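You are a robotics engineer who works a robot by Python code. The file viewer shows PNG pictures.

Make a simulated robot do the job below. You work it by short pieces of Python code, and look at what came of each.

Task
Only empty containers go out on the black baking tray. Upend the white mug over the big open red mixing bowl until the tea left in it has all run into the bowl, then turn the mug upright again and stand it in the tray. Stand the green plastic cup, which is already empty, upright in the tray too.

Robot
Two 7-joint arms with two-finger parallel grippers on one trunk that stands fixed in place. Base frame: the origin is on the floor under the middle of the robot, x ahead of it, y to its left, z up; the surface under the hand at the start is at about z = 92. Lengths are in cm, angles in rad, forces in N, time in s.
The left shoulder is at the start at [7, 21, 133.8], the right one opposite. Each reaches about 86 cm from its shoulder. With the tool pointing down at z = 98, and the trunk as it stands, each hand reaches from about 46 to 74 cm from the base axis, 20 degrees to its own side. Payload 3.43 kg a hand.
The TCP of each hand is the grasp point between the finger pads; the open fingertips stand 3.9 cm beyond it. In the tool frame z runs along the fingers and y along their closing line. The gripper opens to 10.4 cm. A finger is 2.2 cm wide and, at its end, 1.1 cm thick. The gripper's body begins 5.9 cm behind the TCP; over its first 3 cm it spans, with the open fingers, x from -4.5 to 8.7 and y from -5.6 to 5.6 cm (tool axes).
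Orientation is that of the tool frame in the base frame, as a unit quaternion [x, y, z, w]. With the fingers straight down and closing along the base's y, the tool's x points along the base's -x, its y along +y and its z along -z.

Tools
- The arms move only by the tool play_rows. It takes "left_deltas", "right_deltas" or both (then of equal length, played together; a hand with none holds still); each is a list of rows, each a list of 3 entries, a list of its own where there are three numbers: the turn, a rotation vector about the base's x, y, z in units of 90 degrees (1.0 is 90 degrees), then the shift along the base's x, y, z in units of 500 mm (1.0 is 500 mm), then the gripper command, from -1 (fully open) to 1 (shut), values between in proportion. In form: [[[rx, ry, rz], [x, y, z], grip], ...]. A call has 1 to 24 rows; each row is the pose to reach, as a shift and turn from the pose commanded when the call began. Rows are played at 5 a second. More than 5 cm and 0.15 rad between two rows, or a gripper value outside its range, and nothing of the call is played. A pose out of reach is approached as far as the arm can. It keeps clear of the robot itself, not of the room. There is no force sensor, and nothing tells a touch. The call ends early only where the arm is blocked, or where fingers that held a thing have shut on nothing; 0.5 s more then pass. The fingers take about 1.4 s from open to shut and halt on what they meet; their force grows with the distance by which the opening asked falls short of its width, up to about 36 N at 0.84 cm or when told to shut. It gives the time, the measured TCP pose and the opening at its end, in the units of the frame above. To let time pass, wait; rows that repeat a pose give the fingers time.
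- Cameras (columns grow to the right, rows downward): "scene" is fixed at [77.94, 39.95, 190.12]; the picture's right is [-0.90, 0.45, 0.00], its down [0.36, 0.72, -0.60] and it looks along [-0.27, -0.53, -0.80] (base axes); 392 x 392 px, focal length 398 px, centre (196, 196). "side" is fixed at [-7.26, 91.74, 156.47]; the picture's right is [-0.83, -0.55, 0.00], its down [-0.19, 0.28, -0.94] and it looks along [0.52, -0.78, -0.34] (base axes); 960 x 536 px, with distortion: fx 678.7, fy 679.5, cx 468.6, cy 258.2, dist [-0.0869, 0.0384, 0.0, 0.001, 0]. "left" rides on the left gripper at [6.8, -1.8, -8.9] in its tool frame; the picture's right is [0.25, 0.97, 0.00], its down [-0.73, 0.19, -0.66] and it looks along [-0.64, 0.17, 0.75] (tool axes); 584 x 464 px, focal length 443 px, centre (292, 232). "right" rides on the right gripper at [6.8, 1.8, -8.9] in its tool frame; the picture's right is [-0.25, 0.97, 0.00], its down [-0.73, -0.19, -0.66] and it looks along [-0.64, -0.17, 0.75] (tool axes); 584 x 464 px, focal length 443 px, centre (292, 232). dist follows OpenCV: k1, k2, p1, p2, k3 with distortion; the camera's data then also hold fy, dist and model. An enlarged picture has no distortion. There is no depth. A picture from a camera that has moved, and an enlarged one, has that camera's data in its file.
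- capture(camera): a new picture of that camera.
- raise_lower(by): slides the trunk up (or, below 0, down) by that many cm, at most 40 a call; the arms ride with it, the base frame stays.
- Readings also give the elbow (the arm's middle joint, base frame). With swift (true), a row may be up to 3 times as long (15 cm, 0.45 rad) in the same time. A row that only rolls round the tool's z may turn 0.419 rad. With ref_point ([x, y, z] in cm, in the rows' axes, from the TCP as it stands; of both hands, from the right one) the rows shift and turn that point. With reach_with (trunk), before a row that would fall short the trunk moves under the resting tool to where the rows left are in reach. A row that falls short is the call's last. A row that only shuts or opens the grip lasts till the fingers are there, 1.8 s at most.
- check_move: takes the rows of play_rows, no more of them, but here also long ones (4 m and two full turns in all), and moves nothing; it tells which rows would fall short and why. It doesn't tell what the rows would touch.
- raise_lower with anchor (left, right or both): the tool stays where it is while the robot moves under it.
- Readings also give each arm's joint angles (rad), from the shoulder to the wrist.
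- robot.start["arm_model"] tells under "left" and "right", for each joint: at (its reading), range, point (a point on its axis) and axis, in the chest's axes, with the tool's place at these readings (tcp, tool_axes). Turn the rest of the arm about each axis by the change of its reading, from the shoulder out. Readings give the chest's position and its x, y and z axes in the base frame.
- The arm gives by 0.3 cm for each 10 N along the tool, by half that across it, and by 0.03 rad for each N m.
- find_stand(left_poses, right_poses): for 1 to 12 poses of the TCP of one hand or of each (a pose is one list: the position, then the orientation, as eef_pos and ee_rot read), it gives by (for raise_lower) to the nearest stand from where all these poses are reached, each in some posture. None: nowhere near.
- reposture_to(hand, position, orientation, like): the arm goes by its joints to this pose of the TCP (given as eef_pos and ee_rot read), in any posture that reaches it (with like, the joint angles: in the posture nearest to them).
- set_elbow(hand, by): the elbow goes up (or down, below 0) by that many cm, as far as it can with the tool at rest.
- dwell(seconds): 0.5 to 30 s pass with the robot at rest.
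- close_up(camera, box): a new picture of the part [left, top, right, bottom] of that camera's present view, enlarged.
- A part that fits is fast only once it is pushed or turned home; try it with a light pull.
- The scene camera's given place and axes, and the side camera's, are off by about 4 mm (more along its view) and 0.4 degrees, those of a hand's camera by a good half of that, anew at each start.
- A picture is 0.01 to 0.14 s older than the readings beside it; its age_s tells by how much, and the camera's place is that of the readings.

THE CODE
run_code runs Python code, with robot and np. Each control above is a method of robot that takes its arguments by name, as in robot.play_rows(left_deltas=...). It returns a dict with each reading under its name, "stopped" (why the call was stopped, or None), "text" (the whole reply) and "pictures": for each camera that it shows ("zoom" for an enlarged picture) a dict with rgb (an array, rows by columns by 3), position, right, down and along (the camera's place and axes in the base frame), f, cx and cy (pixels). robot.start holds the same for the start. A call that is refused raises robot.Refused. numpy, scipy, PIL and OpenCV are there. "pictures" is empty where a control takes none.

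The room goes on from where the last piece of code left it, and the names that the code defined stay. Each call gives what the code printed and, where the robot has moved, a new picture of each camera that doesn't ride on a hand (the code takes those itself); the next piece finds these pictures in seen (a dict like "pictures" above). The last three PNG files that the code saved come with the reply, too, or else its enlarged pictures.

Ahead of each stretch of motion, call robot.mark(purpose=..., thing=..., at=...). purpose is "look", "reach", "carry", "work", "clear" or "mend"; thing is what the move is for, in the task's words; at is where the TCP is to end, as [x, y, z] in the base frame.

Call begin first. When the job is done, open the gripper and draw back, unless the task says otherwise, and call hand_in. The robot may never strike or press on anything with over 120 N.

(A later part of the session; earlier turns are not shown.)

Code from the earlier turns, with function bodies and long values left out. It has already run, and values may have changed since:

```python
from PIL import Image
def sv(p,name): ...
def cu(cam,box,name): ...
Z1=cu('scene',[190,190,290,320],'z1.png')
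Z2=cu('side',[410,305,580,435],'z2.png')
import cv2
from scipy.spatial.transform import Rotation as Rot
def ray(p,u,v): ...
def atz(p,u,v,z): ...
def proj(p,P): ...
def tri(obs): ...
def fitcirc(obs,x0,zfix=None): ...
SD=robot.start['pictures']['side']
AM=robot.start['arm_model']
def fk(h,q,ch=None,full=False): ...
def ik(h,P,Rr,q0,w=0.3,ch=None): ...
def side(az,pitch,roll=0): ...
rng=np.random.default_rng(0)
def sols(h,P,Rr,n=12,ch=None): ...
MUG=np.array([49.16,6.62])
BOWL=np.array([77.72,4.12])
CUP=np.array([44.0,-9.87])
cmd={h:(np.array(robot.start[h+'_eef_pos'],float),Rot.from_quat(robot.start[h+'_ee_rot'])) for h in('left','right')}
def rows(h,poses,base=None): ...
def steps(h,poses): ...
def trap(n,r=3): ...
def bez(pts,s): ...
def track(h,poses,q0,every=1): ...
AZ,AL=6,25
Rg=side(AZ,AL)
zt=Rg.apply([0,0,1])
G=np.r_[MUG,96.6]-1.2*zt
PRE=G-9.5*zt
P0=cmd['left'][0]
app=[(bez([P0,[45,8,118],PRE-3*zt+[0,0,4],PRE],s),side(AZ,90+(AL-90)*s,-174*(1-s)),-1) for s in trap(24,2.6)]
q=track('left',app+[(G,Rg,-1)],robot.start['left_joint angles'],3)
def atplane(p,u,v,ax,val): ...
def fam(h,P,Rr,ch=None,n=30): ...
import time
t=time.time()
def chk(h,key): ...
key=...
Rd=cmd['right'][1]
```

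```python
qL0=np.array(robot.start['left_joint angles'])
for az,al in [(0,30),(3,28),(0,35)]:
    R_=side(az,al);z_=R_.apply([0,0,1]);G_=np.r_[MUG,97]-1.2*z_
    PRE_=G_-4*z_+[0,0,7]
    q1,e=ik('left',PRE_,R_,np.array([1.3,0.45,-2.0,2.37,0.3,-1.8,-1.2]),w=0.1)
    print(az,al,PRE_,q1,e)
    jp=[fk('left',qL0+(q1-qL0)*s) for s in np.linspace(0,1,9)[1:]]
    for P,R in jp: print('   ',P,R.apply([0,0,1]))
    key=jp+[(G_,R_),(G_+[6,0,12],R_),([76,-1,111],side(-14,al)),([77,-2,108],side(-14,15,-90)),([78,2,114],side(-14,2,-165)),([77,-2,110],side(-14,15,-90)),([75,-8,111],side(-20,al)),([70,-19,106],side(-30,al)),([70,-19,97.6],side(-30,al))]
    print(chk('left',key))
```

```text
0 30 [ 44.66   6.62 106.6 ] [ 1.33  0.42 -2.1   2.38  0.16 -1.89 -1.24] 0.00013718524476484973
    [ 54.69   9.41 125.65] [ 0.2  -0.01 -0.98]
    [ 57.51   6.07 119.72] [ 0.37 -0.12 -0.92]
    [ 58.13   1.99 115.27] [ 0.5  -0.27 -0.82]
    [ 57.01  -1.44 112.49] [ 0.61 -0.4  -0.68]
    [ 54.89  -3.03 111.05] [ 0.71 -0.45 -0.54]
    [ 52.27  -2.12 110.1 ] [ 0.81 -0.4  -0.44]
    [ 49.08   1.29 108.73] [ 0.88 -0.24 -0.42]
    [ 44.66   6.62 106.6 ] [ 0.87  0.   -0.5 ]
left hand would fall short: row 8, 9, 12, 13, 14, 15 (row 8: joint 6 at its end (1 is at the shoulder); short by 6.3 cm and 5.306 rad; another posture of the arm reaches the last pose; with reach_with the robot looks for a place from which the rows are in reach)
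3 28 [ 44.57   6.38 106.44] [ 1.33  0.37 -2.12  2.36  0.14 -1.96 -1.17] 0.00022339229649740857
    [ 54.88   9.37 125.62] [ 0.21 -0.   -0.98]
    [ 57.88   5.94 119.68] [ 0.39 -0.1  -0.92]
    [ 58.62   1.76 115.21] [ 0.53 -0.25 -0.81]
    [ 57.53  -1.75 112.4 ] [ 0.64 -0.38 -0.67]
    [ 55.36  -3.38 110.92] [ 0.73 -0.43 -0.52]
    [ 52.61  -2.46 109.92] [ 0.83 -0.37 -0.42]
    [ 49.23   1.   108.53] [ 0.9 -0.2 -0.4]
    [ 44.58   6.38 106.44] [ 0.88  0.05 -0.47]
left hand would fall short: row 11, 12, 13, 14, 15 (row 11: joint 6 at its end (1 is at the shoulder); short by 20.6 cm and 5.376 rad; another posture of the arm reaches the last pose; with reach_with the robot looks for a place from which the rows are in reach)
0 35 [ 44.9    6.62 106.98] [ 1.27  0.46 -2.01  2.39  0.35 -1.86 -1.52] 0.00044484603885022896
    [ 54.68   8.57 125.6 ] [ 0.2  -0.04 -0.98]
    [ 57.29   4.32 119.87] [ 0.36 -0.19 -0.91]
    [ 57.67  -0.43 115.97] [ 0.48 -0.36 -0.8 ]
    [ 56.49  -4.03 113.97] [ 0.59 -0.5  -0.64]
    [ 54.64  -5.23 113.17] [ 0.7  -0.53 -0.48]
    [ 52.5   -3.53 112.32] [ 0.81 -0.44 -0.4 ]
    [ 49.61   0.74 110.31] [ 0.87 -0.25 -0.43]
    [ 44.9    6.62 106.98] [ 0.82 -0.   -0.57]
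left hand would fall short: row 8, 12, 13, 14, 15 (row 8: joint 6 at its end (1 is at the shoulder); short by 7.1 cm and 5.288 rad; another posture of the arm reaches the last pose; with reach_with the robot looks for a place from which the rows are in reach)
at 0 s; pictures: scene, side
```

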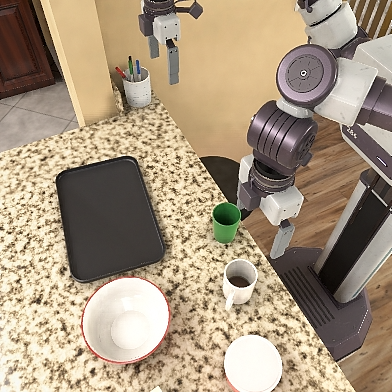

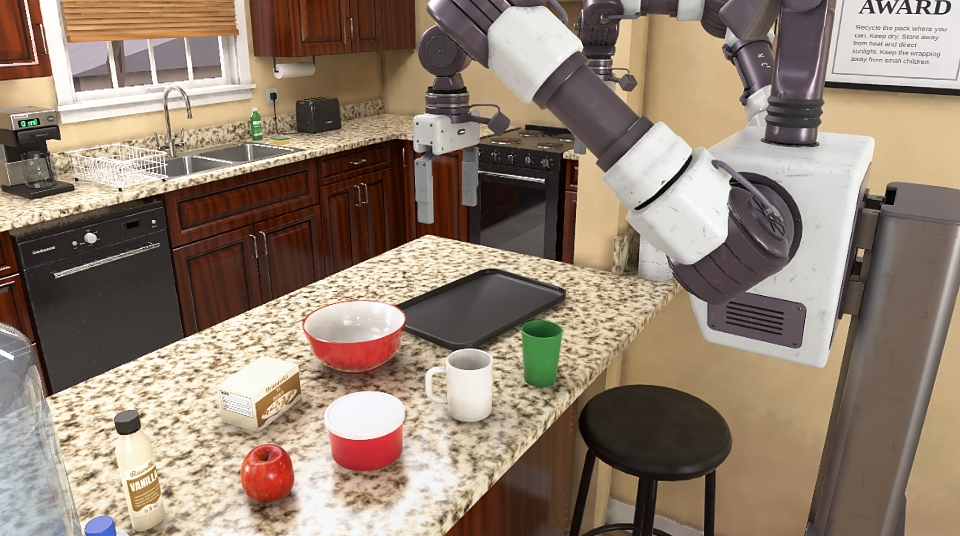

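```python
def rows(h,poses,base=None):
    P0,R0_=cmd[h] if base is None else base
    out=[];pv=np.zeros(3)
    for P,R,g in poses:
        v=(R*R0_.inv()).as_rotvec();n=np.linalg.norm(v)
        if n>1e-6:
            v2=v*(n-2*np.pi)/n
            if np.linalg.norm(v2-pv)<np.linalg.norm(v-pv):v=v2
        pv=v
        out.append([list(map(float,v/(np.pi/2))),list(map(float,(np.array(P)-P0)/50)),float(g)])
    return out
for az,al in [(0,30),(3,28),(0,35)]:
    R_=side(az,al);z_=R_.apply([0,0,1]);G_=np.r_[MUG,97]-1.2*z_
    PRE_=G_-4*z_+[0,0,7]
    q1,e=ik('left',PRE_,R_,np.array([1.3,0.45,-2.0,2.37,0.3,-1.8,-1.2]),w=0.1)
    jp=[fk('left',qL0+(q1-qL0)*s) for s in np.linspace(0,1,9)[1:]]
    rest=[(G_,R_),(G_+[6,0,12],R_),([76,-1,111],side(-14,al)),([77,-2,108],side(-14,15,-90)),([78,2,114],side(-14,2,-165)),([77,-2,110],side(-14,15,-90)),([75,-8,111],side(-20,al)),([70,-19,106],side(-30,al)),([70,-19,97.6],side(-30,al))]
    print(az,al,chk('left',jp+rest))
    print('  direct',chk('left',[([50,9,122],side(az,60,-90)),(PRE_,R_)]+rest))
```

```text
0 30 every row is in reach
  direct left hand would fall short: row 2, 3, 4 (row 2: the arm would meet the robot's body; short by 6.1 cm and 0.628 rad; another posture of the arm reaches the last pose; with reach_with the robot looks for a place from which the rows are in reach)
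3 28 every row is in reach
  direct left hand would fall short: row 2, 3, 4 (row 2: the arm would meet the robot's body; short by 7.0 cm and 0.716 rad; another posture of the arm reaches the last pose; with reach_with the robot looks for a place from which the rows are in reach)
0 35 every row is in reach
  direct left hand would fall short: row 2, 3 (row 2: the arm would meet the robot's body; short by 3.9 cm and 0.401 rad; another posture of the arm reaches the last pose; with reach_with the robot looks for a place from which the rows are in reach)
at 0 s; pictures: scene, side
```

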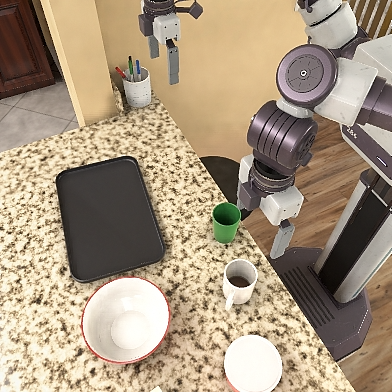

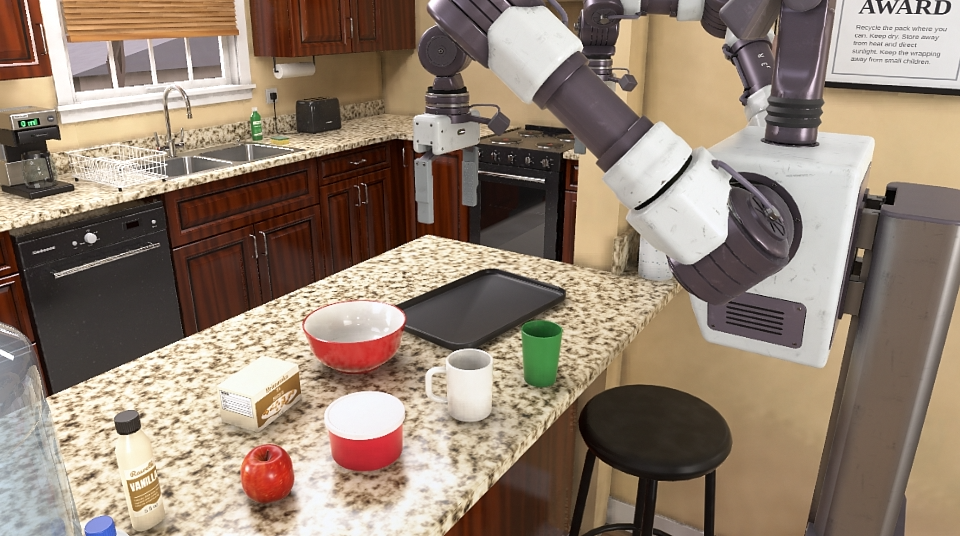

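```python
AZ,AL=3,30
Rg=side(AZ,AL);zt=Rg.apply([0,0,1]);G=np.r_[MUG,96.8]-1.2*zt
PRE=G-3*zt+[0,0,8]
q1,e=ik('left',PRE,Rg,np.array([1.3,0.45,-2.0,2.37,0.1,-1.8,-1.2]),w=0.1);print(PRE,q1,e)
ss=np.linspace(0,1,201)
JP=[fk('left',qL0+(q1-qL0)*s) for s in ss]
L=np.r_[0,np.cumsum([(b[1]*a[1].inv()).magnitude() for a,b in zip(JP[:-1],JP[1:])])];print('turn',L[-1])
al=AL
rest=[(G,Rg),(G+[3,0,8],Rg),([60,4,111],side(-5,al)),([76,-1,111],side(-14,al)),([77,-2,108],side(-14,15,-90)),([78,2,114],side(-14,2,-165)),([77,-2,110],side(-14,15,-90)),([75,-8,111],side(-20,al)),([70,-19,106],side(-30,al)),([70,-19,97.6],side(-30,al))]
P0,R00=cmd['left']
vend=np.array(rows('left',[(p,r,-1) for p,r in JP])[-1][0])*np.pi/2;print(vend,np.linalg.norm(vend))
def mk(s,k,m):
    i=int(round(np.interp(s*L[-1],L,np.arange(201))));Pj,Rj=JP[i]
    Rs=Rot.from_rotvec(vend*s)*R00
    R=Rot.from_rotvec((Rj*Rs.inv()).as_rotvec()*m)*Rs
    Pl=P0+(PRE-P0)*s
    return Pl+(Pj-Pl)*k,R
for k,m in [(0,0),(0.5,0),(1,0),(0,1),(0.5,0.5),(0.5,1),(1,1)]:
    print(k,m,chk('left',[mk(s,k,m) for s in np.linspace(0,1,13)[1:]]+rest))
```

```text
[ 45.53   6.43 106.9 ] [ 1.26  0.43 -1.99  2.35  0.14 -1.92 -1.3 ] 0.00017405253278116438
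turn 3.8457843392058404
[ 1.55  0.04 -2.68] 3.0969816715106173
0 0 left hand would fall short: row 9, 10, 11, 12, 13, 14, 15 (row 9: the arm would meet the robot's body; short by 2.0 cm and 0.227 rad; another posture of the arm reaches the last pose; with reach_with the robot looks for a place from which the rows are in reach)
0.5 0 left hand would fall short: row 8, 9, 10, 11, 12, 13, 14 (row 8: the arm would meet the robot's body; short by 1.6 cm and 0.192 rad; another posture of the arm reaches the last pose; with reach_with the robot looks for a place from which the rows are in reach)
1 0 left hand would fall short: row 5, 6, 7, 8, 9, 10, 11, 12, 13, 14 (row 5: the arm would meet the robot's body; short by 0.6 cm and 0.052 rad; another posture of the arm reaches the last pose; with reach_with the robot looks for a place from which the rows are in reach)
0 1 every row is in reach
0.5 0.5 left hand would fall short: row 10, 11, 12, 13, 14 (row 10: the arm would meet the robot's body; short by 1.6 cm and 0.192 rad; another posture of the arm reaches the last pose; with reach_with the robot looks for a place from which the rows are in reach)
0.5 1 left hand would fall short: row 10, 11 (row 10: the arm can't take that pose from this posture; short by 0.8 cm and 0.122 rad; another posture of the arm reaches the last pose; with reach_with the robot looks for a place from which the rows are in reach)
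1 1 every row is in reach
at 0 s; pictures: scene, side
```

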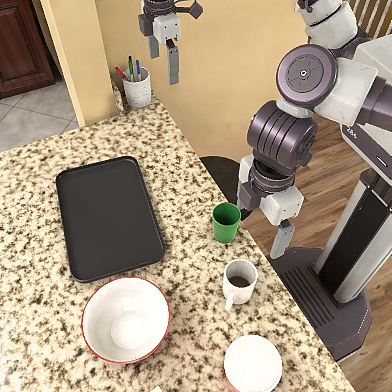

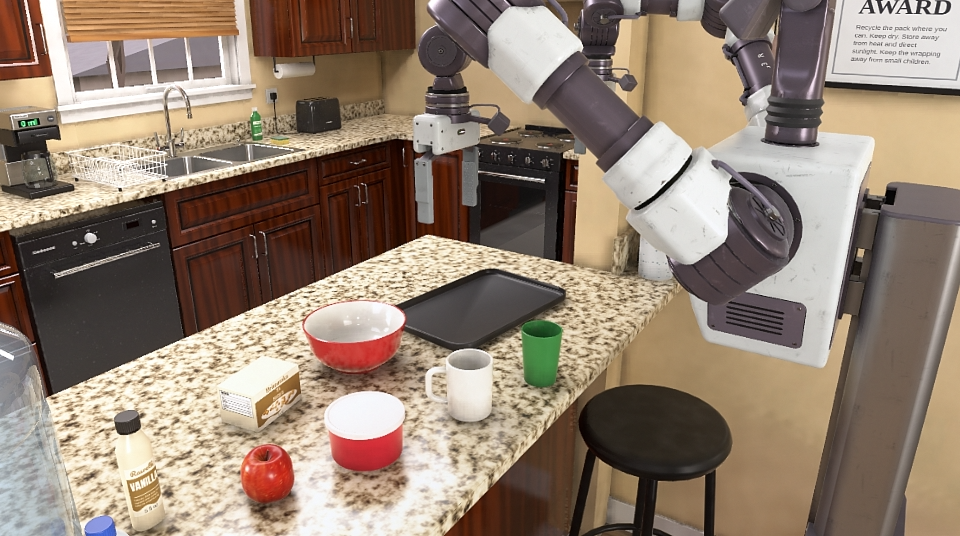

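```python
Rp=side(-5,30);PRE=np.array([45.8,6.8,109.0])
q1,e=ik('left',PRE,Rp,np.array([1.35,0.5,-2.0,2.4,0.1,-1.8,-1.2]),w=0.1);print(PRE,q1,e)
HP=np.array([[x,y,z] for x in(-1.1,1.1) for y in(-6.3,6.3) for z in(3.9,-3)]+[[x,y,z] for x in(-4.5,8.7) for y in(-5.6,5.6) for z in(-5.9,-9)])
jp=[]
for s in np.linspace(0,1,13)[1:]:
    P,R,pts=fk('left',qL0+(q1-qL0)*s,None,True);W=R.apply(HP)+P;jp.append((P,R))
    print(P,W[W[:,2].argmin()],pts[3],pts[4],pts[5])
print(chk('left',jp+rest))
```

```text
[ 45.8   6.8 109. ] [ 1.33  0.52 -2.01  2.43  0.16 -1.77 -1.39] 0.000353549969382291
[ 53.04  10.08 128.01] [ 49.76   4.92 123.68] [ 34.42  28.39 155.34] [ 45.97   9.12 153.79] [ 50.48  10.18 147.8 ]
[ 55.43   8.35 123.84] [ 50.89   5.08 118.86] [ 36.02  29.11 152.83] [ 46.51   9.46 149.55] [ 50.57   9.5  143.16]
[ 56.91   5.95 120.22] [ 52.27   4.75 114.46] [ 37.38  29.82 150.2 ] [ 46.56   9.84 145.39] [ 49.99   8.86 138.71]
[ 57.46   3.24 117.31] [ 53.8    3.78 110.8 ] [ 38.49  30.54 147.48] [ 46.16  10.27 141.37] [ 48.79   8.27 134.56]
[ 57.22   0.65 115.19] [ 55.25   2.33 108.16] [ 39.35  31.25 144.67] [ 45.32  10.74 137.55] [ 47.05   7.77 130.81]
[ 56.39  -1.44 113.82] [ 54.95  -0.78 106.5 ] [ 39.94  31.95 141.82] [ 44.1   11.26 133.97] [ 44.87   7.37 127.52]
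[ 55.21  -2.69 113.07] [ 55.53  -1.42 105.69] [ 40.27  32.65 138.94] [ 42.52  11.83 130.67] [ 42.34   7.11 124.76]
[ 53.83  -2.89 112.66] [ 55.75  -1.01 105.67] [ 40.34  33.34 136.07] [ 40.65  12.45 127.69] [ 39.59   6.99 122.55]
[ 52.33  -1.94 112.28] [ 55.42   0.76 106.02] [ 40.14  34.03 133.22] [ 38.53  13.11 125.05] [ 36.74   7.04 120.9 ]
[ 50.63   0.11 111.64] [ 54.32   3.9  106.34] [ 39.69  34.71 130.42] [ 36.21  13.82 122.78] [ 33.88   7.27 119.79]
[ 48.54   3.11 110.55] [ 52.26   8.09 106.38] [ 38.99  35.39 127.69] [ 33.75  14.58 120.88] [ 31.14   7.69 119.17]
[ 45.8   6.8 109. ] [ 49.17  12.83 106.1 ] [ 38.06  36.06 125.06] [ 31.21  15.39 119.36] [ 28.59   8.29 118.98]
every row is in reach
at 0 s; pictures: scene, side
```

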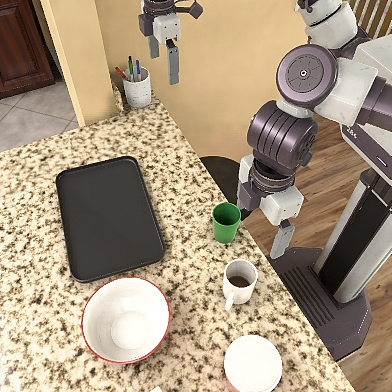

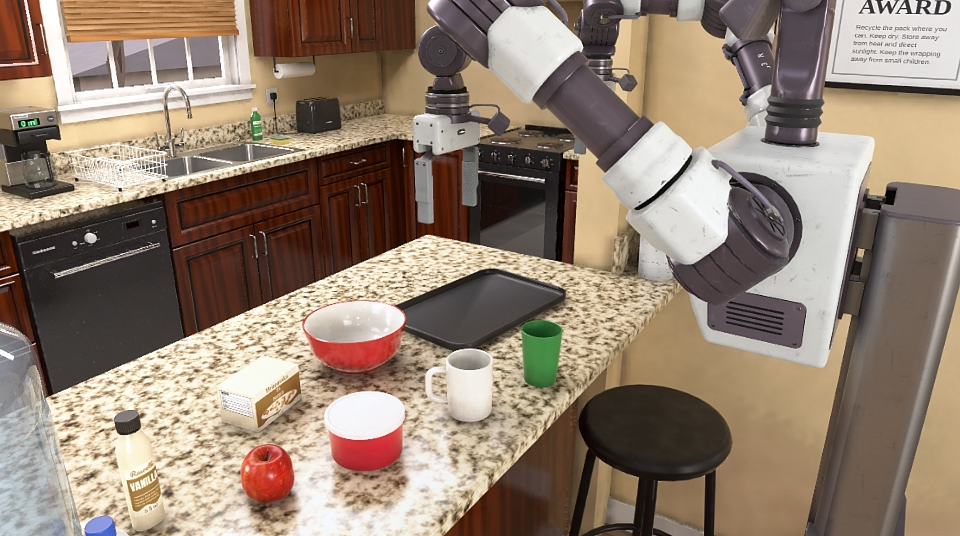

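```python
robot.mark(purpose='reach',thing='white mug',at=[float(v) for v in G])
r=robot.reposture_to(hand='left',position=PRE.tolist(),orientation=Rp.as_quat().tolist(),like=q1.tolist())
print(r['text']);last=r
cmd['left']=(PRE.copy(),Rp)
L1=robot.capture(camera='left')['pictures']['left'];sv(L1,'L1.png')
```

```text
t: 5.5
left_eef_pos: [45.9, 6.69, 108.99]
left_ee_rot: [0.866, -0.038, 0.498, 0.023]
left_grip_width: 10.41
left_joint angles: [1.293, 0.531, -1.946, 2.44, 0.108, -1.789, -1.395]
left_elbow: [37.48, 36.54, 123.84]
right_eef_pos: [48.0, -36.83, 134.78]
right_ee_rot: [0.0, 1.0, 0.001, -0.001]
right_grip_width: 10.44
right_joint angles: [-0.483, 2.552, 0.567, 1.508, -1.447, 0.836, 2.087]
right_elbow: [23.12, -39.18, 159.52]
trunk travel left (down, up): [-83.3, 10.7]
chest position: [0.49, -0.15, 133.82]
chest axes: [[1.0, 0.0, -0.0036], [0.0, 1.0, 0.0007], [0.0036, -0.0007, 1.0]]
at 6 s; pictures: scene, side, L1.png
```

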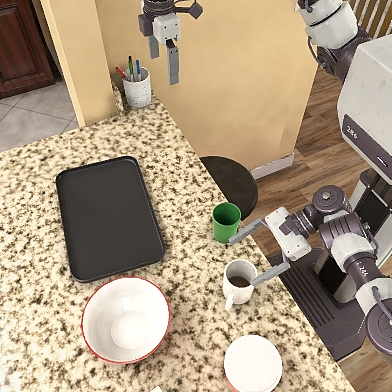

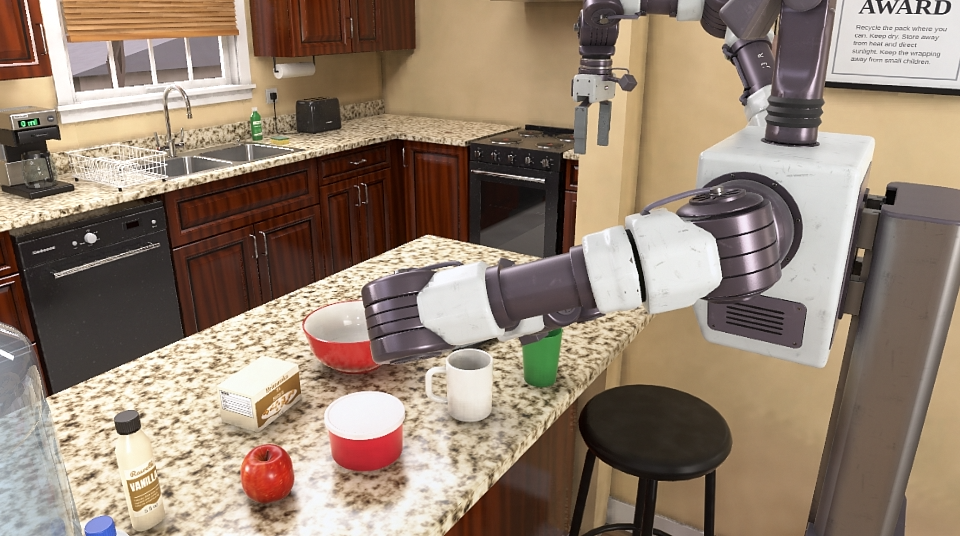

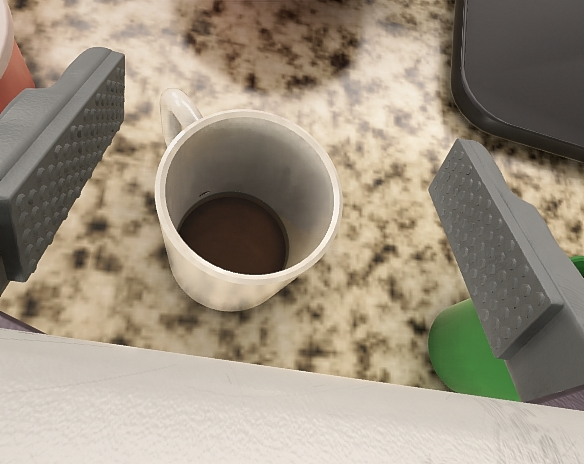

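```python
pts=[(155,190),(248,110),(342,200),(250,283),(181,134),(312,137),(318,258),(183,253)]
for z in(101,101.4,101.8,102.2):print(z,fitcirc([(L1,pts)],[49,6,z,4],zfix=z))
print(fitcirc([(L1,pts),(Z1,[(148,251),(198,208),(249,255),(198,300),(163,220),(235,222),(162,283),(236,285)]),(Z2,[(277,226),(372,179),(472,224),(375,273),(310,193),(438,193),(305,259),(445,257)])],[49,6,101,4]))
print('handle',atz(L1,170,90,99),atz(L1,190,122,100))
print('base near',atz(L1,235,311,91.4),'cup base',atz(L1,428,345,91.4))
def circ(c,z,r,n=60):
    a=np.linspace(0,2*np.pi,n);return np.c_[c[0]+r*np.cos(a),c[1]+r*np.sin(a),np.full(n,z)]
def over(p,sets,name,k=2):
    im=cv2.resize(np.asarray(p['rgb']).astype(np.uint8),None,fx=k,fy=k,interpolation=cv2.INTER_CUBIC)
    for s in sets:
        for u,v in proj(p,s):cv2.circle(im,(int(round(u*k)),int(round(v*k))),1,(0,0,255),-1)
    Image.fromarray(im).save(name)
over(L1,[circ(MUG,101.43,4.01),circ(MUG,91.4,3.9),circ(CUP,91.4,3.0),circ(CUP,101.9,3.85)],'o.png')
```

```text
101 (array([ 49.62,   7.04, 213.48,   4.17]), np.float64(0.04))
101.4 (array([ 49.45,   7.08, 100.96,   4.08]), np.float64(0.04))
101.8 (array([ 49.28,   7.12, 101.8 ,   3.99]), np.float64(0.04))
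102.2 (array([ 49.1 ,   7.16, 102.2 ,   3.9 ]), np.float64(0.04))
(array([ 49.2 ,   6.87, 101.56,   4.02]), np.float64(0.39))
handle [55.51 11.48 99.  ] [ 53.24  10.21 100.  ]
base near [45.6   6.56 91.4 ] cup base [44.3 -6.5 91.4]
at 6 s; pictures: o.png
```

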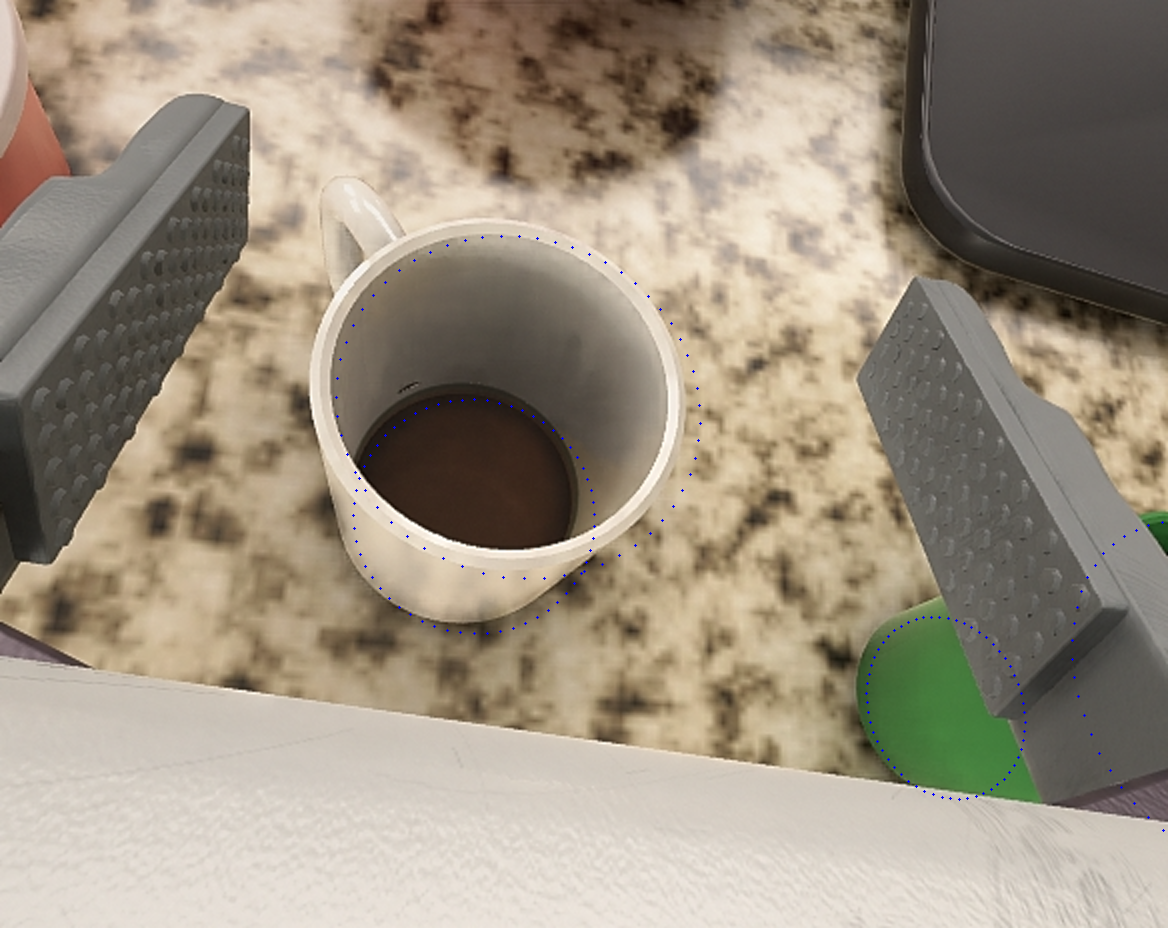

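```python
def intool(p,r,h):
    P=np.array(r[h+'_eef_pos']);R=Rot.from_quat(r[h+'_ee_rot']).inv()
    q=dict(p);q['position']=R.apply(np.array(p['position'])-P)
    for k in('right','down','along'):q[k]=R.apply(p[k])
    return q
T1=intool(L1,last,'left');print(T1['position'])
for u,v in[(124,54),(124,120),(458,139),(429,189)]:print(atz(T1,u,v,3.9))
for u,v in[(10,198),(24,281),(560,304),(505,359)]:print(atplane(T1,u,v,0,1.1),atplane(T1,u,v,0,-1.1))
```

```text
[ 6.67 -1.89 -8.99]
[ 1.13 -5.45  3.9 ]
[-0.99 -5.43  3.9 ]
[1.08 5.12 3.9 ]
[-0.98  5.1   3.9 ]
[ 1.1  -5.41 -2.94] [-1.1  -6.8  -0.55]
[ 1.1  -4.46 -4.63] [-1.1  -5.48 -2.9 ]
[ 1.1   5.34 -2.97] [-1.1   8.19 -0.59]
[ 1.1   3.38 -4.62] [-1.1   5.46 -2.89]
at 6 s; pictures: none, as the robot has not moved
```

```python
MUG=np.array([49.4,6.92])
G=np.r_[MUG,96.8]-1.2*zt
def slerp(a,b,s):return Rot.from_rotvec((b*a.inv()).as_rotvec()*s)*a
def play(h,poses,check=True,**kw):
    global last
    rw=rows(h,poses);d,a=steps(h,poses);print('max step',d.max().round(2),a.max().round(3),len(rw))
    if check:
        t=robot.check_move(**{h+'_deltas':rw})['text']
        if 'every row is in reach' not in t: raise RuntimeError(t)
    r=robot.play_rows(**{h+'_deltas':rw},**kw);last=r
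    P,R,_=poses[-1]
    err=np.array(r[h+'_eef_pos'])-P;ea=(Rot.from_quat(r[h+'_ee_rot'])*R.inv()).as_rotvec()
    print('t',r['t'],'stopped',r['stopped'],'pos',r[h+'_eef_pos'],'err',err,np.degrees(ea),'w',r[h+'_grip_width'],'q',r[h+'_joint angles'],'elb',r[h+'_elbow'],'chest',r['chest position'])
    if r['stopped'] or np.linalg.norm(err)>1:
        print(r['text']);cmd[h]=(np.array(r[h+'_eef_pos']),Rot.from_quat(r[h+'_ee_rot']));raise RuntimeError('stopped')
    cmd[h]=(np.array(P,float),R)
    return r
print(chk('left',[(G,Rg)]+rest[1:]))
ps=[(bez([PRE,[47,6.82,101],G],s),slerp(Rp,Rg,min(1,s*1.15)),-1) for s in trap(10,3)]
play('left',ps+[(G,Rg,1)])
L2=robot.capture(camera='left')['pictures']['left'];sv(L2,'L2.png');rG=last
Z=cu('scene',[205,220,315,330],'z1.png')
```

```text
every row is in reach
max step 1.82 0.02 11
t 9.0 stopped None pos [48.39, 6.73, 97.19] err [ 0.03 -0.14 -0.21] [ 0.28  0.11 -0.06] w 7.82 q [1.229, 0.377, -2.126, 2.084, -0.12, -1.712, -0.915] elb [38.69, 31.59, 121.0] chest [0.5, -0.16, 133.81]
z1.png (392, 392, 3) {'position': array([ 77.94,  39.95, 190.12]), 'right': array([-0.9 ,  0.45,  0.  ]), 'down': array([ 0.36,  0.72, -0.6 ]), 'along': array([-0.27, -0.53, -0.8 ]), 'f': 1417.3, 'cx': -32.1, 'cy': -85.5, 'age_s': 0.101}
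at 9 s; pictures: scene, side, L2.png, z1.png
```

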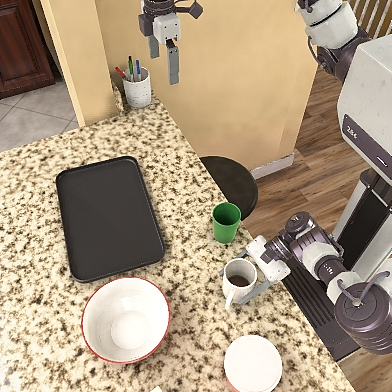

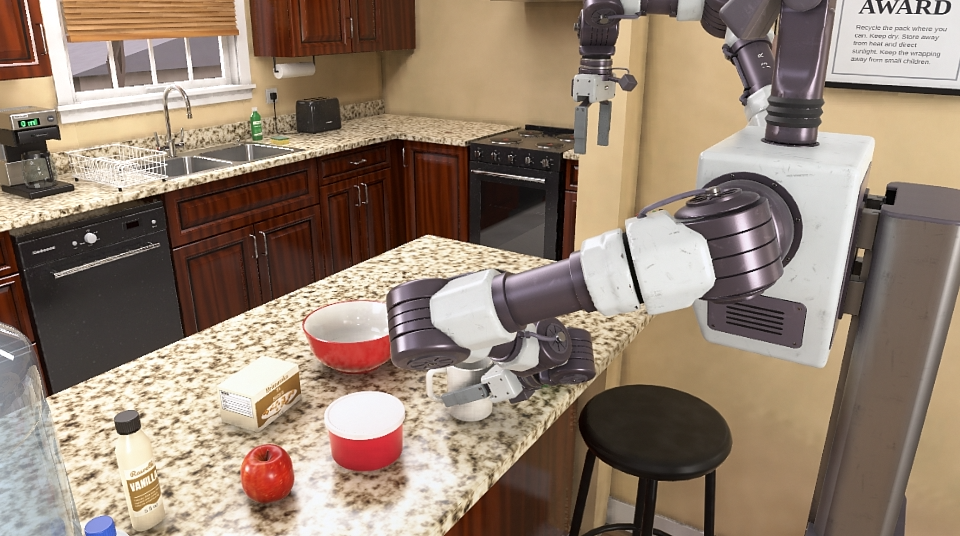

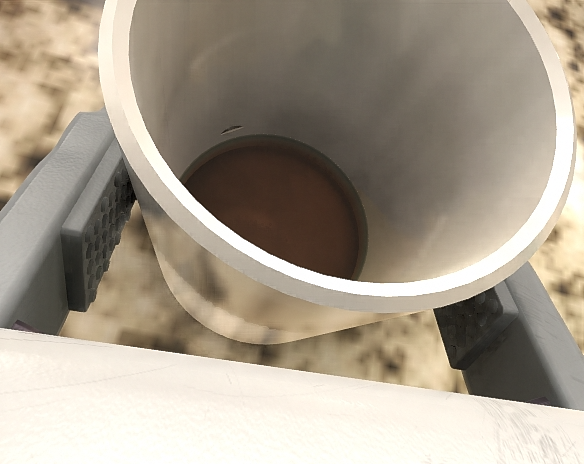

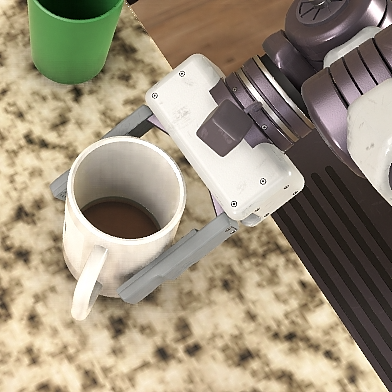

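```python
PG=np.array(rG['left_eef_pos']);RG=Rot.from_quat(rG['left_ee_rot'])
print(fitcirc([(L2,[(98,60),(128,170),(220,263),(380,311),(520,270),(576,140),(535,20)])],[49,6,101,4],zfix=101.55))
print('liq',[ (z,fitcirc([(L2,[(182,177),(215,143),(260,133),(320,151),(357,194),(369,240)]),(L1,[(178,228),(200,199),(232,191),(270,205),(290,245)])],[49,6,z,4],zfix=z)) for z in (91.5,92,92.5,93,94)])
MC=np.array([49.4,6.8]);hd=np.array([np.cos(np.radians(37)),np.sin(np.radians(37))])
def tt(W):return RG.inv().apply(np.array(W)-PG)
RIM=tt(circ(MC,101.55,4.03,73));MOUTH=tt(np.r_[MC,101.55]);BASE=tt(np.r_[MC,91.4]);U=RG.inv().apply([0,0,1])
MP=np.vstack([tt(circ(MC,z,4.03,24)) for z in np.linspace(91.4,101.55,8)]+[tt([np.r_[MC+hd*r_,z] for r_ in(6,8.2) for z in np.linspace(92.8,100.2,6)])])
HPD=np.array([[x,y,z] for x in(-1.1,1.1) for y in(-5.8,5.8) for z in np.linspace(-6,3.9,6)]+[[x,y,z] for x in np.linspace(-4.5,8.7,6) for y in np.linspace(-5.6,5.6,5) for z in(-5.9,-7.5,-9,-11)]+[[10,y,z] for y in(-3.5,-1.8,0) for z in(-8,-10,-12,-14)]+[[5.5*np.cos(a),5.5*np.sin(a),z] for a in np.linspace(0,6.28,12) for z in(-13,-16,-20)])
ALLP=np.vstack([MP,HPD])
def clr(P,R,pts=None):
    W=R.apply(ALLP if pts is None else pts)+P;rr=np.linalg.norm(W[:,:2]-BOWL,axis=1)
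    return np.hypot(np.maximum(rr-10.1,0),np.maximum(W[:,2]-100.4,0)).min()
from scipy.interpolate import PchipInterpolator as PC
AZP=-14
fp=PC([0,45,90,130,172],[30,24,13,4,-6])
fz=PC([0,25,45,70,90,105,125,150,172],[110.5,110.5,110.3,109.5,108.8,109.2,112,114.3,114.6])
fy=PC([0,45,90,130,172],[-8,-4.6,-1.8,-0.6,0])
fx=PC([0,45,90,130,172],[-1.5,-0.8,-0.3,-0.6,-1.0])
def pour(ph):
    R=side(AZP,float(fp(ph)),-ph);m=R.apply(MOUTH)
    return np.array([BOWL[0]+fx(ph)-m[0],BOWL[1]+fy(ph)-m[1],fz(ph)]),R
for ph in(0,15,30,45,60,70,80,90,100,110,120,135,150,172):
    P,R=pour(ph);W=R.apply(RIM)+P
    print(ph,P,'tilt',np.degrees(np.arccos(R.apply(U)[2])).round(),'lip',W[W[:,2].argmin()]-np.r_[BOWL,0],'clr',clr(P,R,MP).round(1),clr(P,R,HPD).round(1))
Pe,Re=pour(45)
car=[]
for s in trap(20,4):
    w=np.clip((s-0.55)/0.45,0,1);w=w*w*(2-w)
    a=np.clip((s-0.1)/0.9,0,1)
    car.append((bez([G,G+[0,0,15],[62,3,112],Pe],s),side(AZ+(AZP-AZ)*a,float(fp(45*w)),-45*w),1))
print(steps('left',car),[clr(P,R).round(1) for P,R,g in car])
print(chk('left',[car[i] for i in(2,5,8,11,14,17,19)]+[pour(p) for p in(70,90,110,130,150,172,130,90,45)]+rest[-3:]))
```

```text
(array([ 49.31,   6.63, 101.  ,   4.22]), np.float64(0.05))
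liq [(91.5, (array([ 49.9 ,   6.73, 101.21,   3.85]), np.float64(0.38))), (92, (array([49.73,  6.78, 92.2 ,  3.76]), np.float64(0.34))), (92.5, (array([49.56,  6.83, 93.31,  3.66]), np.float64(0.3))), (93, (array([ 49.39,   6.88, -12.36,   3.56]), np.float64(0.25))), (94, (array([49.05,  6.97, 93.92,  3.36]), np.float64(0.27)))]
0 [ 75.23  -3.68 110.5 ] tilt 0.0 lip [ -1.71  -3.98 114.84] clr 4.3 7.2
15 [ 75.41  -3.59 110.5 ] tilt 13.0 lip [ -0.93  -2.89 113.81] clr 3.5 6.0
30 [ 75.73  -3.54 110.48] tilt 27.0 lip [ -1.18  -2.07 112.55] clr 3.1 4.9
45 [ 76.16  -3.44 110.3 ] tilt 41.0 lip [ -1.03  -1.55 110.95] clr 2.8 3.9
60 [ 76.7   -3.16 109.87] tilt 55.0 lip [ -1.09  -1.28 109.01] clr 2.6 2.9
70 [ 77.08  -2.87 109.5 ] tilt 64.0 lip [ -0.71  -1.15 107.63] clr 2.2 2.3
80 [ 77.4   -2.51 109.07] tilt 74.0 lip [ -0.66  -1.22 106.22] clr 2.0 1.9
90 [ 77.63  -2.14 108.8 ] tilt 84.0 lip [ -0.3   -1.35 105.05] clr 2.1 1.9
100 [ 77.76  -1.73 109.  ] tilt 93.0 lip [ -0.35  -1.68 104.45] clr 2.0 2.1
110 [ 77.81  -1.23 109.65] tilt 103.0 lip [ -0.09  -1.94 104.43] clr 2.0 2.0
120 [ 77.82  -0.65 111.29] tilt 112.0 lip [  0.15  -2.21 105.54] clr 3.1 2.4
135 [ 77.77   0.35 113.16] tilt 126.0 lip [  0.35  -2.67 106.92] clr 4.6 2.9
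150 [ 77.66   1.53 114.3 ] tilt 139.0 lip [  1.11  -2.65 107.93] clr 6.0 3.4
172 [ 77.42   3.37 114.6 ] tilt 155.0 lip [  2.21  -1.73 108.53] clr 7.7 2.8
(array([0.65, 1.25, 1.74, 2.12, 1.94, 1.84, 1.79, 1.81, 1.87, 1.96, 2.06, 2.18, 2.29, 2.4 , 2.5 , 2.59, 2.66, 2.03, 1.37, 0.69]), array([0.  , 0.  , 0.  , 0.02, 0.02, 0.02, 0.02, 0.02, 0.02, 0.02, 0.02, 0.03, 0.07, 0.1 , 0.12, 0.13, 0.13, 0.09, 0.05, 0.03])) [np.float64(13.0), np.float64(12.9), np.float64(12.7), np.float64(12.0), np.float64(11.1), np.float64(10.0), np.float64(9.0), np.float64(7.9), np.float64(6.9), np.float64(6.2), np.float64(5.8), np.float64(5.0), np.float64(4.7), np.float64(4.3), np.float64(3.9), np.float64(3.6), np.float64(3.3), np.float64(3.0), np.float64(2.9), np.float64(2.8)]
every row is in reach
at 9 s; pictures: scene, side
```

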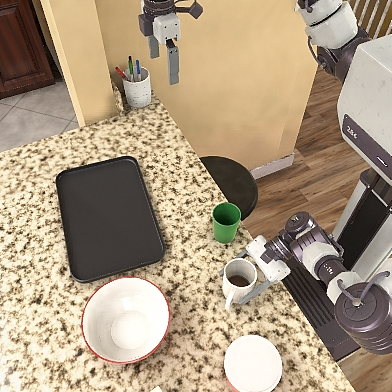

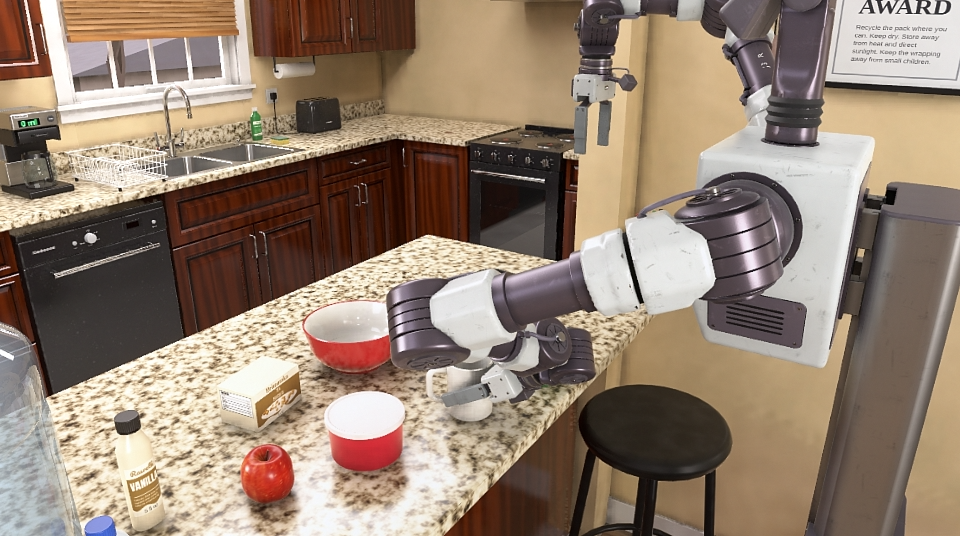

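```python
fz=PC([0,25,45,70,90,105,125,150,172],np.array([110.5,110.5,110.3,109.5,108.8,109.2,112,114.3,114.6])+0.5)
Pe,Re=pour(25)
car=[]
for s in trap(20,4):
    w=np.clip((s-0.68)/0.32,0,1);w=w*w*(2-w)
    a=np.clip((s-0.1)/0.9,0,1)
    car.append((bez([G,G+[0,0,15],[62,3,112],Pe],s),side(AZ+(AZP-AZ)*a,float(fp(25*w)),-25*w),1))
robot.mark(purpose='carry',thing='white mug',at=[float(v) for v in Pe])
play('left',car)
L3=robot.capture(camera='left')['pictures']['left'];sv(L3,'L3.png')
Z=cu('scene',[60,240,200,380],'z1.png')
```

```text
max step 2.59 0.099 20
t 14.2 stopped None pos [75.78, -3.45, 111.0] err [0.17 0.11 0.  ] [ 0.08 -0.09  0.09] w 7.82 q [0.785, -0.098, -0.546, 1.274, 0.079, -0.953, -2.391] elb [33.65, 15.73, 110.62] chest [0.72, -0.21, 133.75]
z1.png (392, 392, 3) {'position': array([ 77.94,  39.95, 190.12]), 'right': array([-0.9 ,  0.45,  0.  ]), 'down': array([ 0.36,  0.72, -0.6 ]), 'along': array([-0.27, -0.53, -0.8 ]), 'f': 1113.6, 'cx': 380.8, 'cy': -123.2, 'age_s': 0.087}
at 14 s; pictures: scene, side, L3.png, z1.png
```

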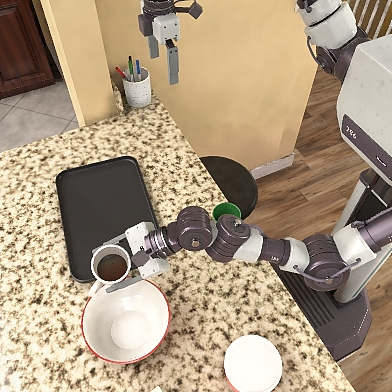

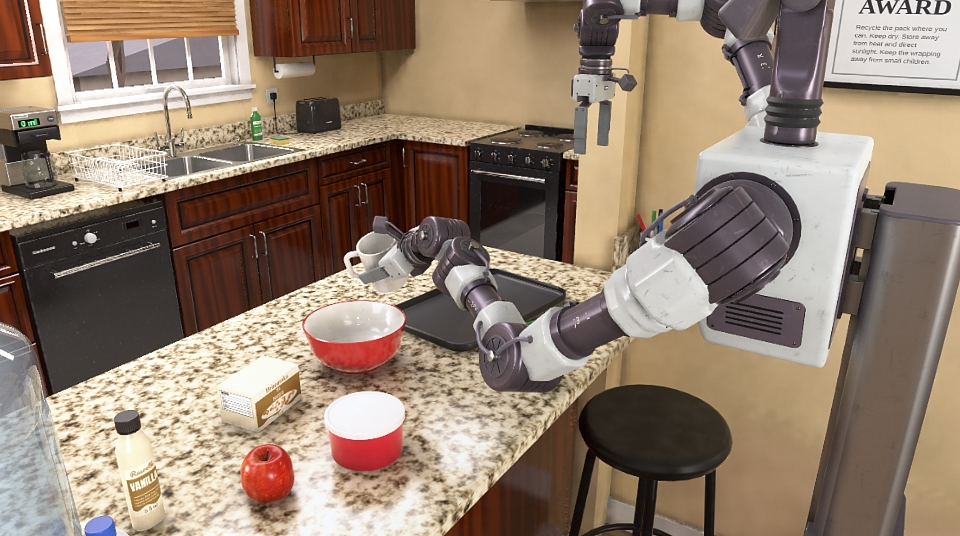

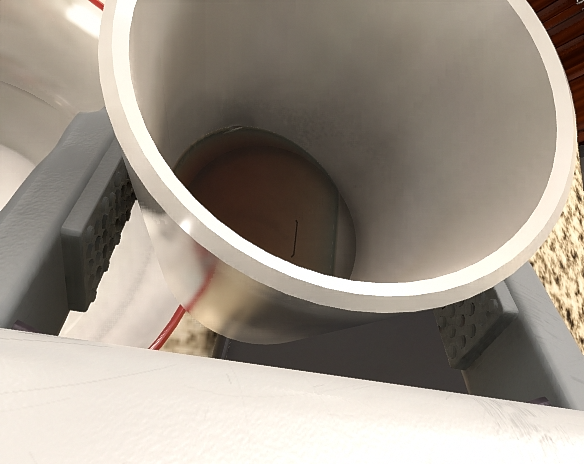

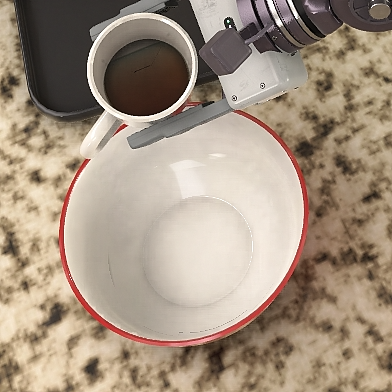

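```python
d=[np.linalg.norm(atz(L3,u,v,100.4)[:2]-BOWL) for u,v in[(97,3),(183,308),(153,347)]];print(d)
assert all(abs(x-10)<1.2 for x in d)
v=np.array([3.5,6.5,7.5,7.5,7,6,5,4.5,4.2,4.2,4.2,4.5,5,6,7,7.8,8,8,8,8,8,7.5,6,3.1]);v=v*147/v.sum()
ph=25+np.cumsum(v);print(ph)
ps=[(*pour(p),1) for p in ph]
track('left',ps,last['left_joint angles'],4)
robot.mark(purpose='work',thing='upend the white mug over the red mixing bowl',at=[float(x) for x in ps[-1][0]])
play('left',ps)
last=robot.dwell(seconds=2.0)
L4=robot.capture(camera='left')['pictures']['left'];sv(L4,'L4.png')
Z=cu('scene',[60,240,200,380],'z1.png')
Z=cu('side',[270,210,480,390],'z2.png')
```

```text
[np.float64(10.0351725237352), np.float64(9.821494209029693), np.float64(9.770986347764328)]
[ 28.5  35.   42.5  50.   57.   63.   68.   72.5  76.7  80.9  85.1  89.6  94.6 100.6 107.6 115.4 123.4 131.4 139.4 147.4 155.4 162.9 168.9 172. ]
0 [ 75.69  -3.55 110.99] [ 0.78 -0.12 -0.53  1.23  0.09 -0.92 -2.36] 0.0 elb [ 33.71  15.21 110.9 ] j5 [ 52.3    3.99 116.85]
4 [ 76.58  -3.24 110.48] [ 0.71 -0.23 -0.35  1.2   0.17 -0.75 -2.15] 0.0 elb [ 31.77  11.94 109.8 ] j5 [ 51.74   2.96 115.03]
8 [ 77.3   -2.64 109.72] [ 0.67 -0.29 -0.19  1.16  0.14 -0.58 -1.96] 0.0 elb [ 30.49  10.01 109.31] j5 [ 51.56   3.13 113.2 ]
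12 [ 77.7   -1.97 109.35] [ 0.65 -0.35 -0.04  1.13  0.06 -0.45 -1.76] 0.0 elb [ 29.63   8.6  109.18] j5 [ 51.45   3.67 111.77]
16 [ 77.81  -0.44 112.3 ] [ 0.64 -0.4   0.11  1.19 -0.05 -0.4  -1.37] 0.0 elb [ 29.07   7.32 109.33] j5 [ 51.28   5.08 112.2 ]
20 [ 77.61   1.97 114.92] [ 0.63 -0.4   0.21  1.25 -0.19 -0.32 -0.82] 0.0 elb [ 28.81   7.6  108.96] j5 [ 51.15   7.65 111.79]
23 [ 77.42   3.37 115.1 ] [ 0.62 -0.4   0.29  1.24 -0.29 -0.25 -0.55] 0.0 elb [ 28.68   7.81 108.73] j5 [ 51.08   9.19 110.56]
max step 1.39 0.144 24
t 19.5 stopped None pos [77.34, 3.4, 114.99] err [-0.08  0.03 -0.11] [ 0.15  0.26 -0.26] w 7.82 q [0.59, -0.215, -0.063, 1.29, -0.091, -0.234, -0.253] elb [28.82, 13.19, 107.06] chest [0.7, -0.16, 133.78]
z1.png (392, 392, 3) {'position': array([ 77.94,  39.95, 190.12]), 'right': array([-0.9 ,  0.45,  0.  ]), 'down': array([ 0.36,  0.72, -0.6 ]), 'along': array([-0.27, -0.53, -0.8 ]), 'f': 1113.6, 'cx': 380.8, 'cy': -123.2, 'age_s': 0.09}
z2.png (538, 960, 3) {'position': array([ -7.26,  91.74, 156.47]), 'right': array([-0.83, -0.55,  0.  ]), 'down': array([-0.19,  0.28, -0.94]), 'along': array([ 0.52, -0.78, -0.34]), 'f': 2008.5, 'cx': 760.1, 'cy': 143.7, 'age_s': 0.089}
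at 22 s; pictures: scene, side, L4.png, z1.png, z2.png
```

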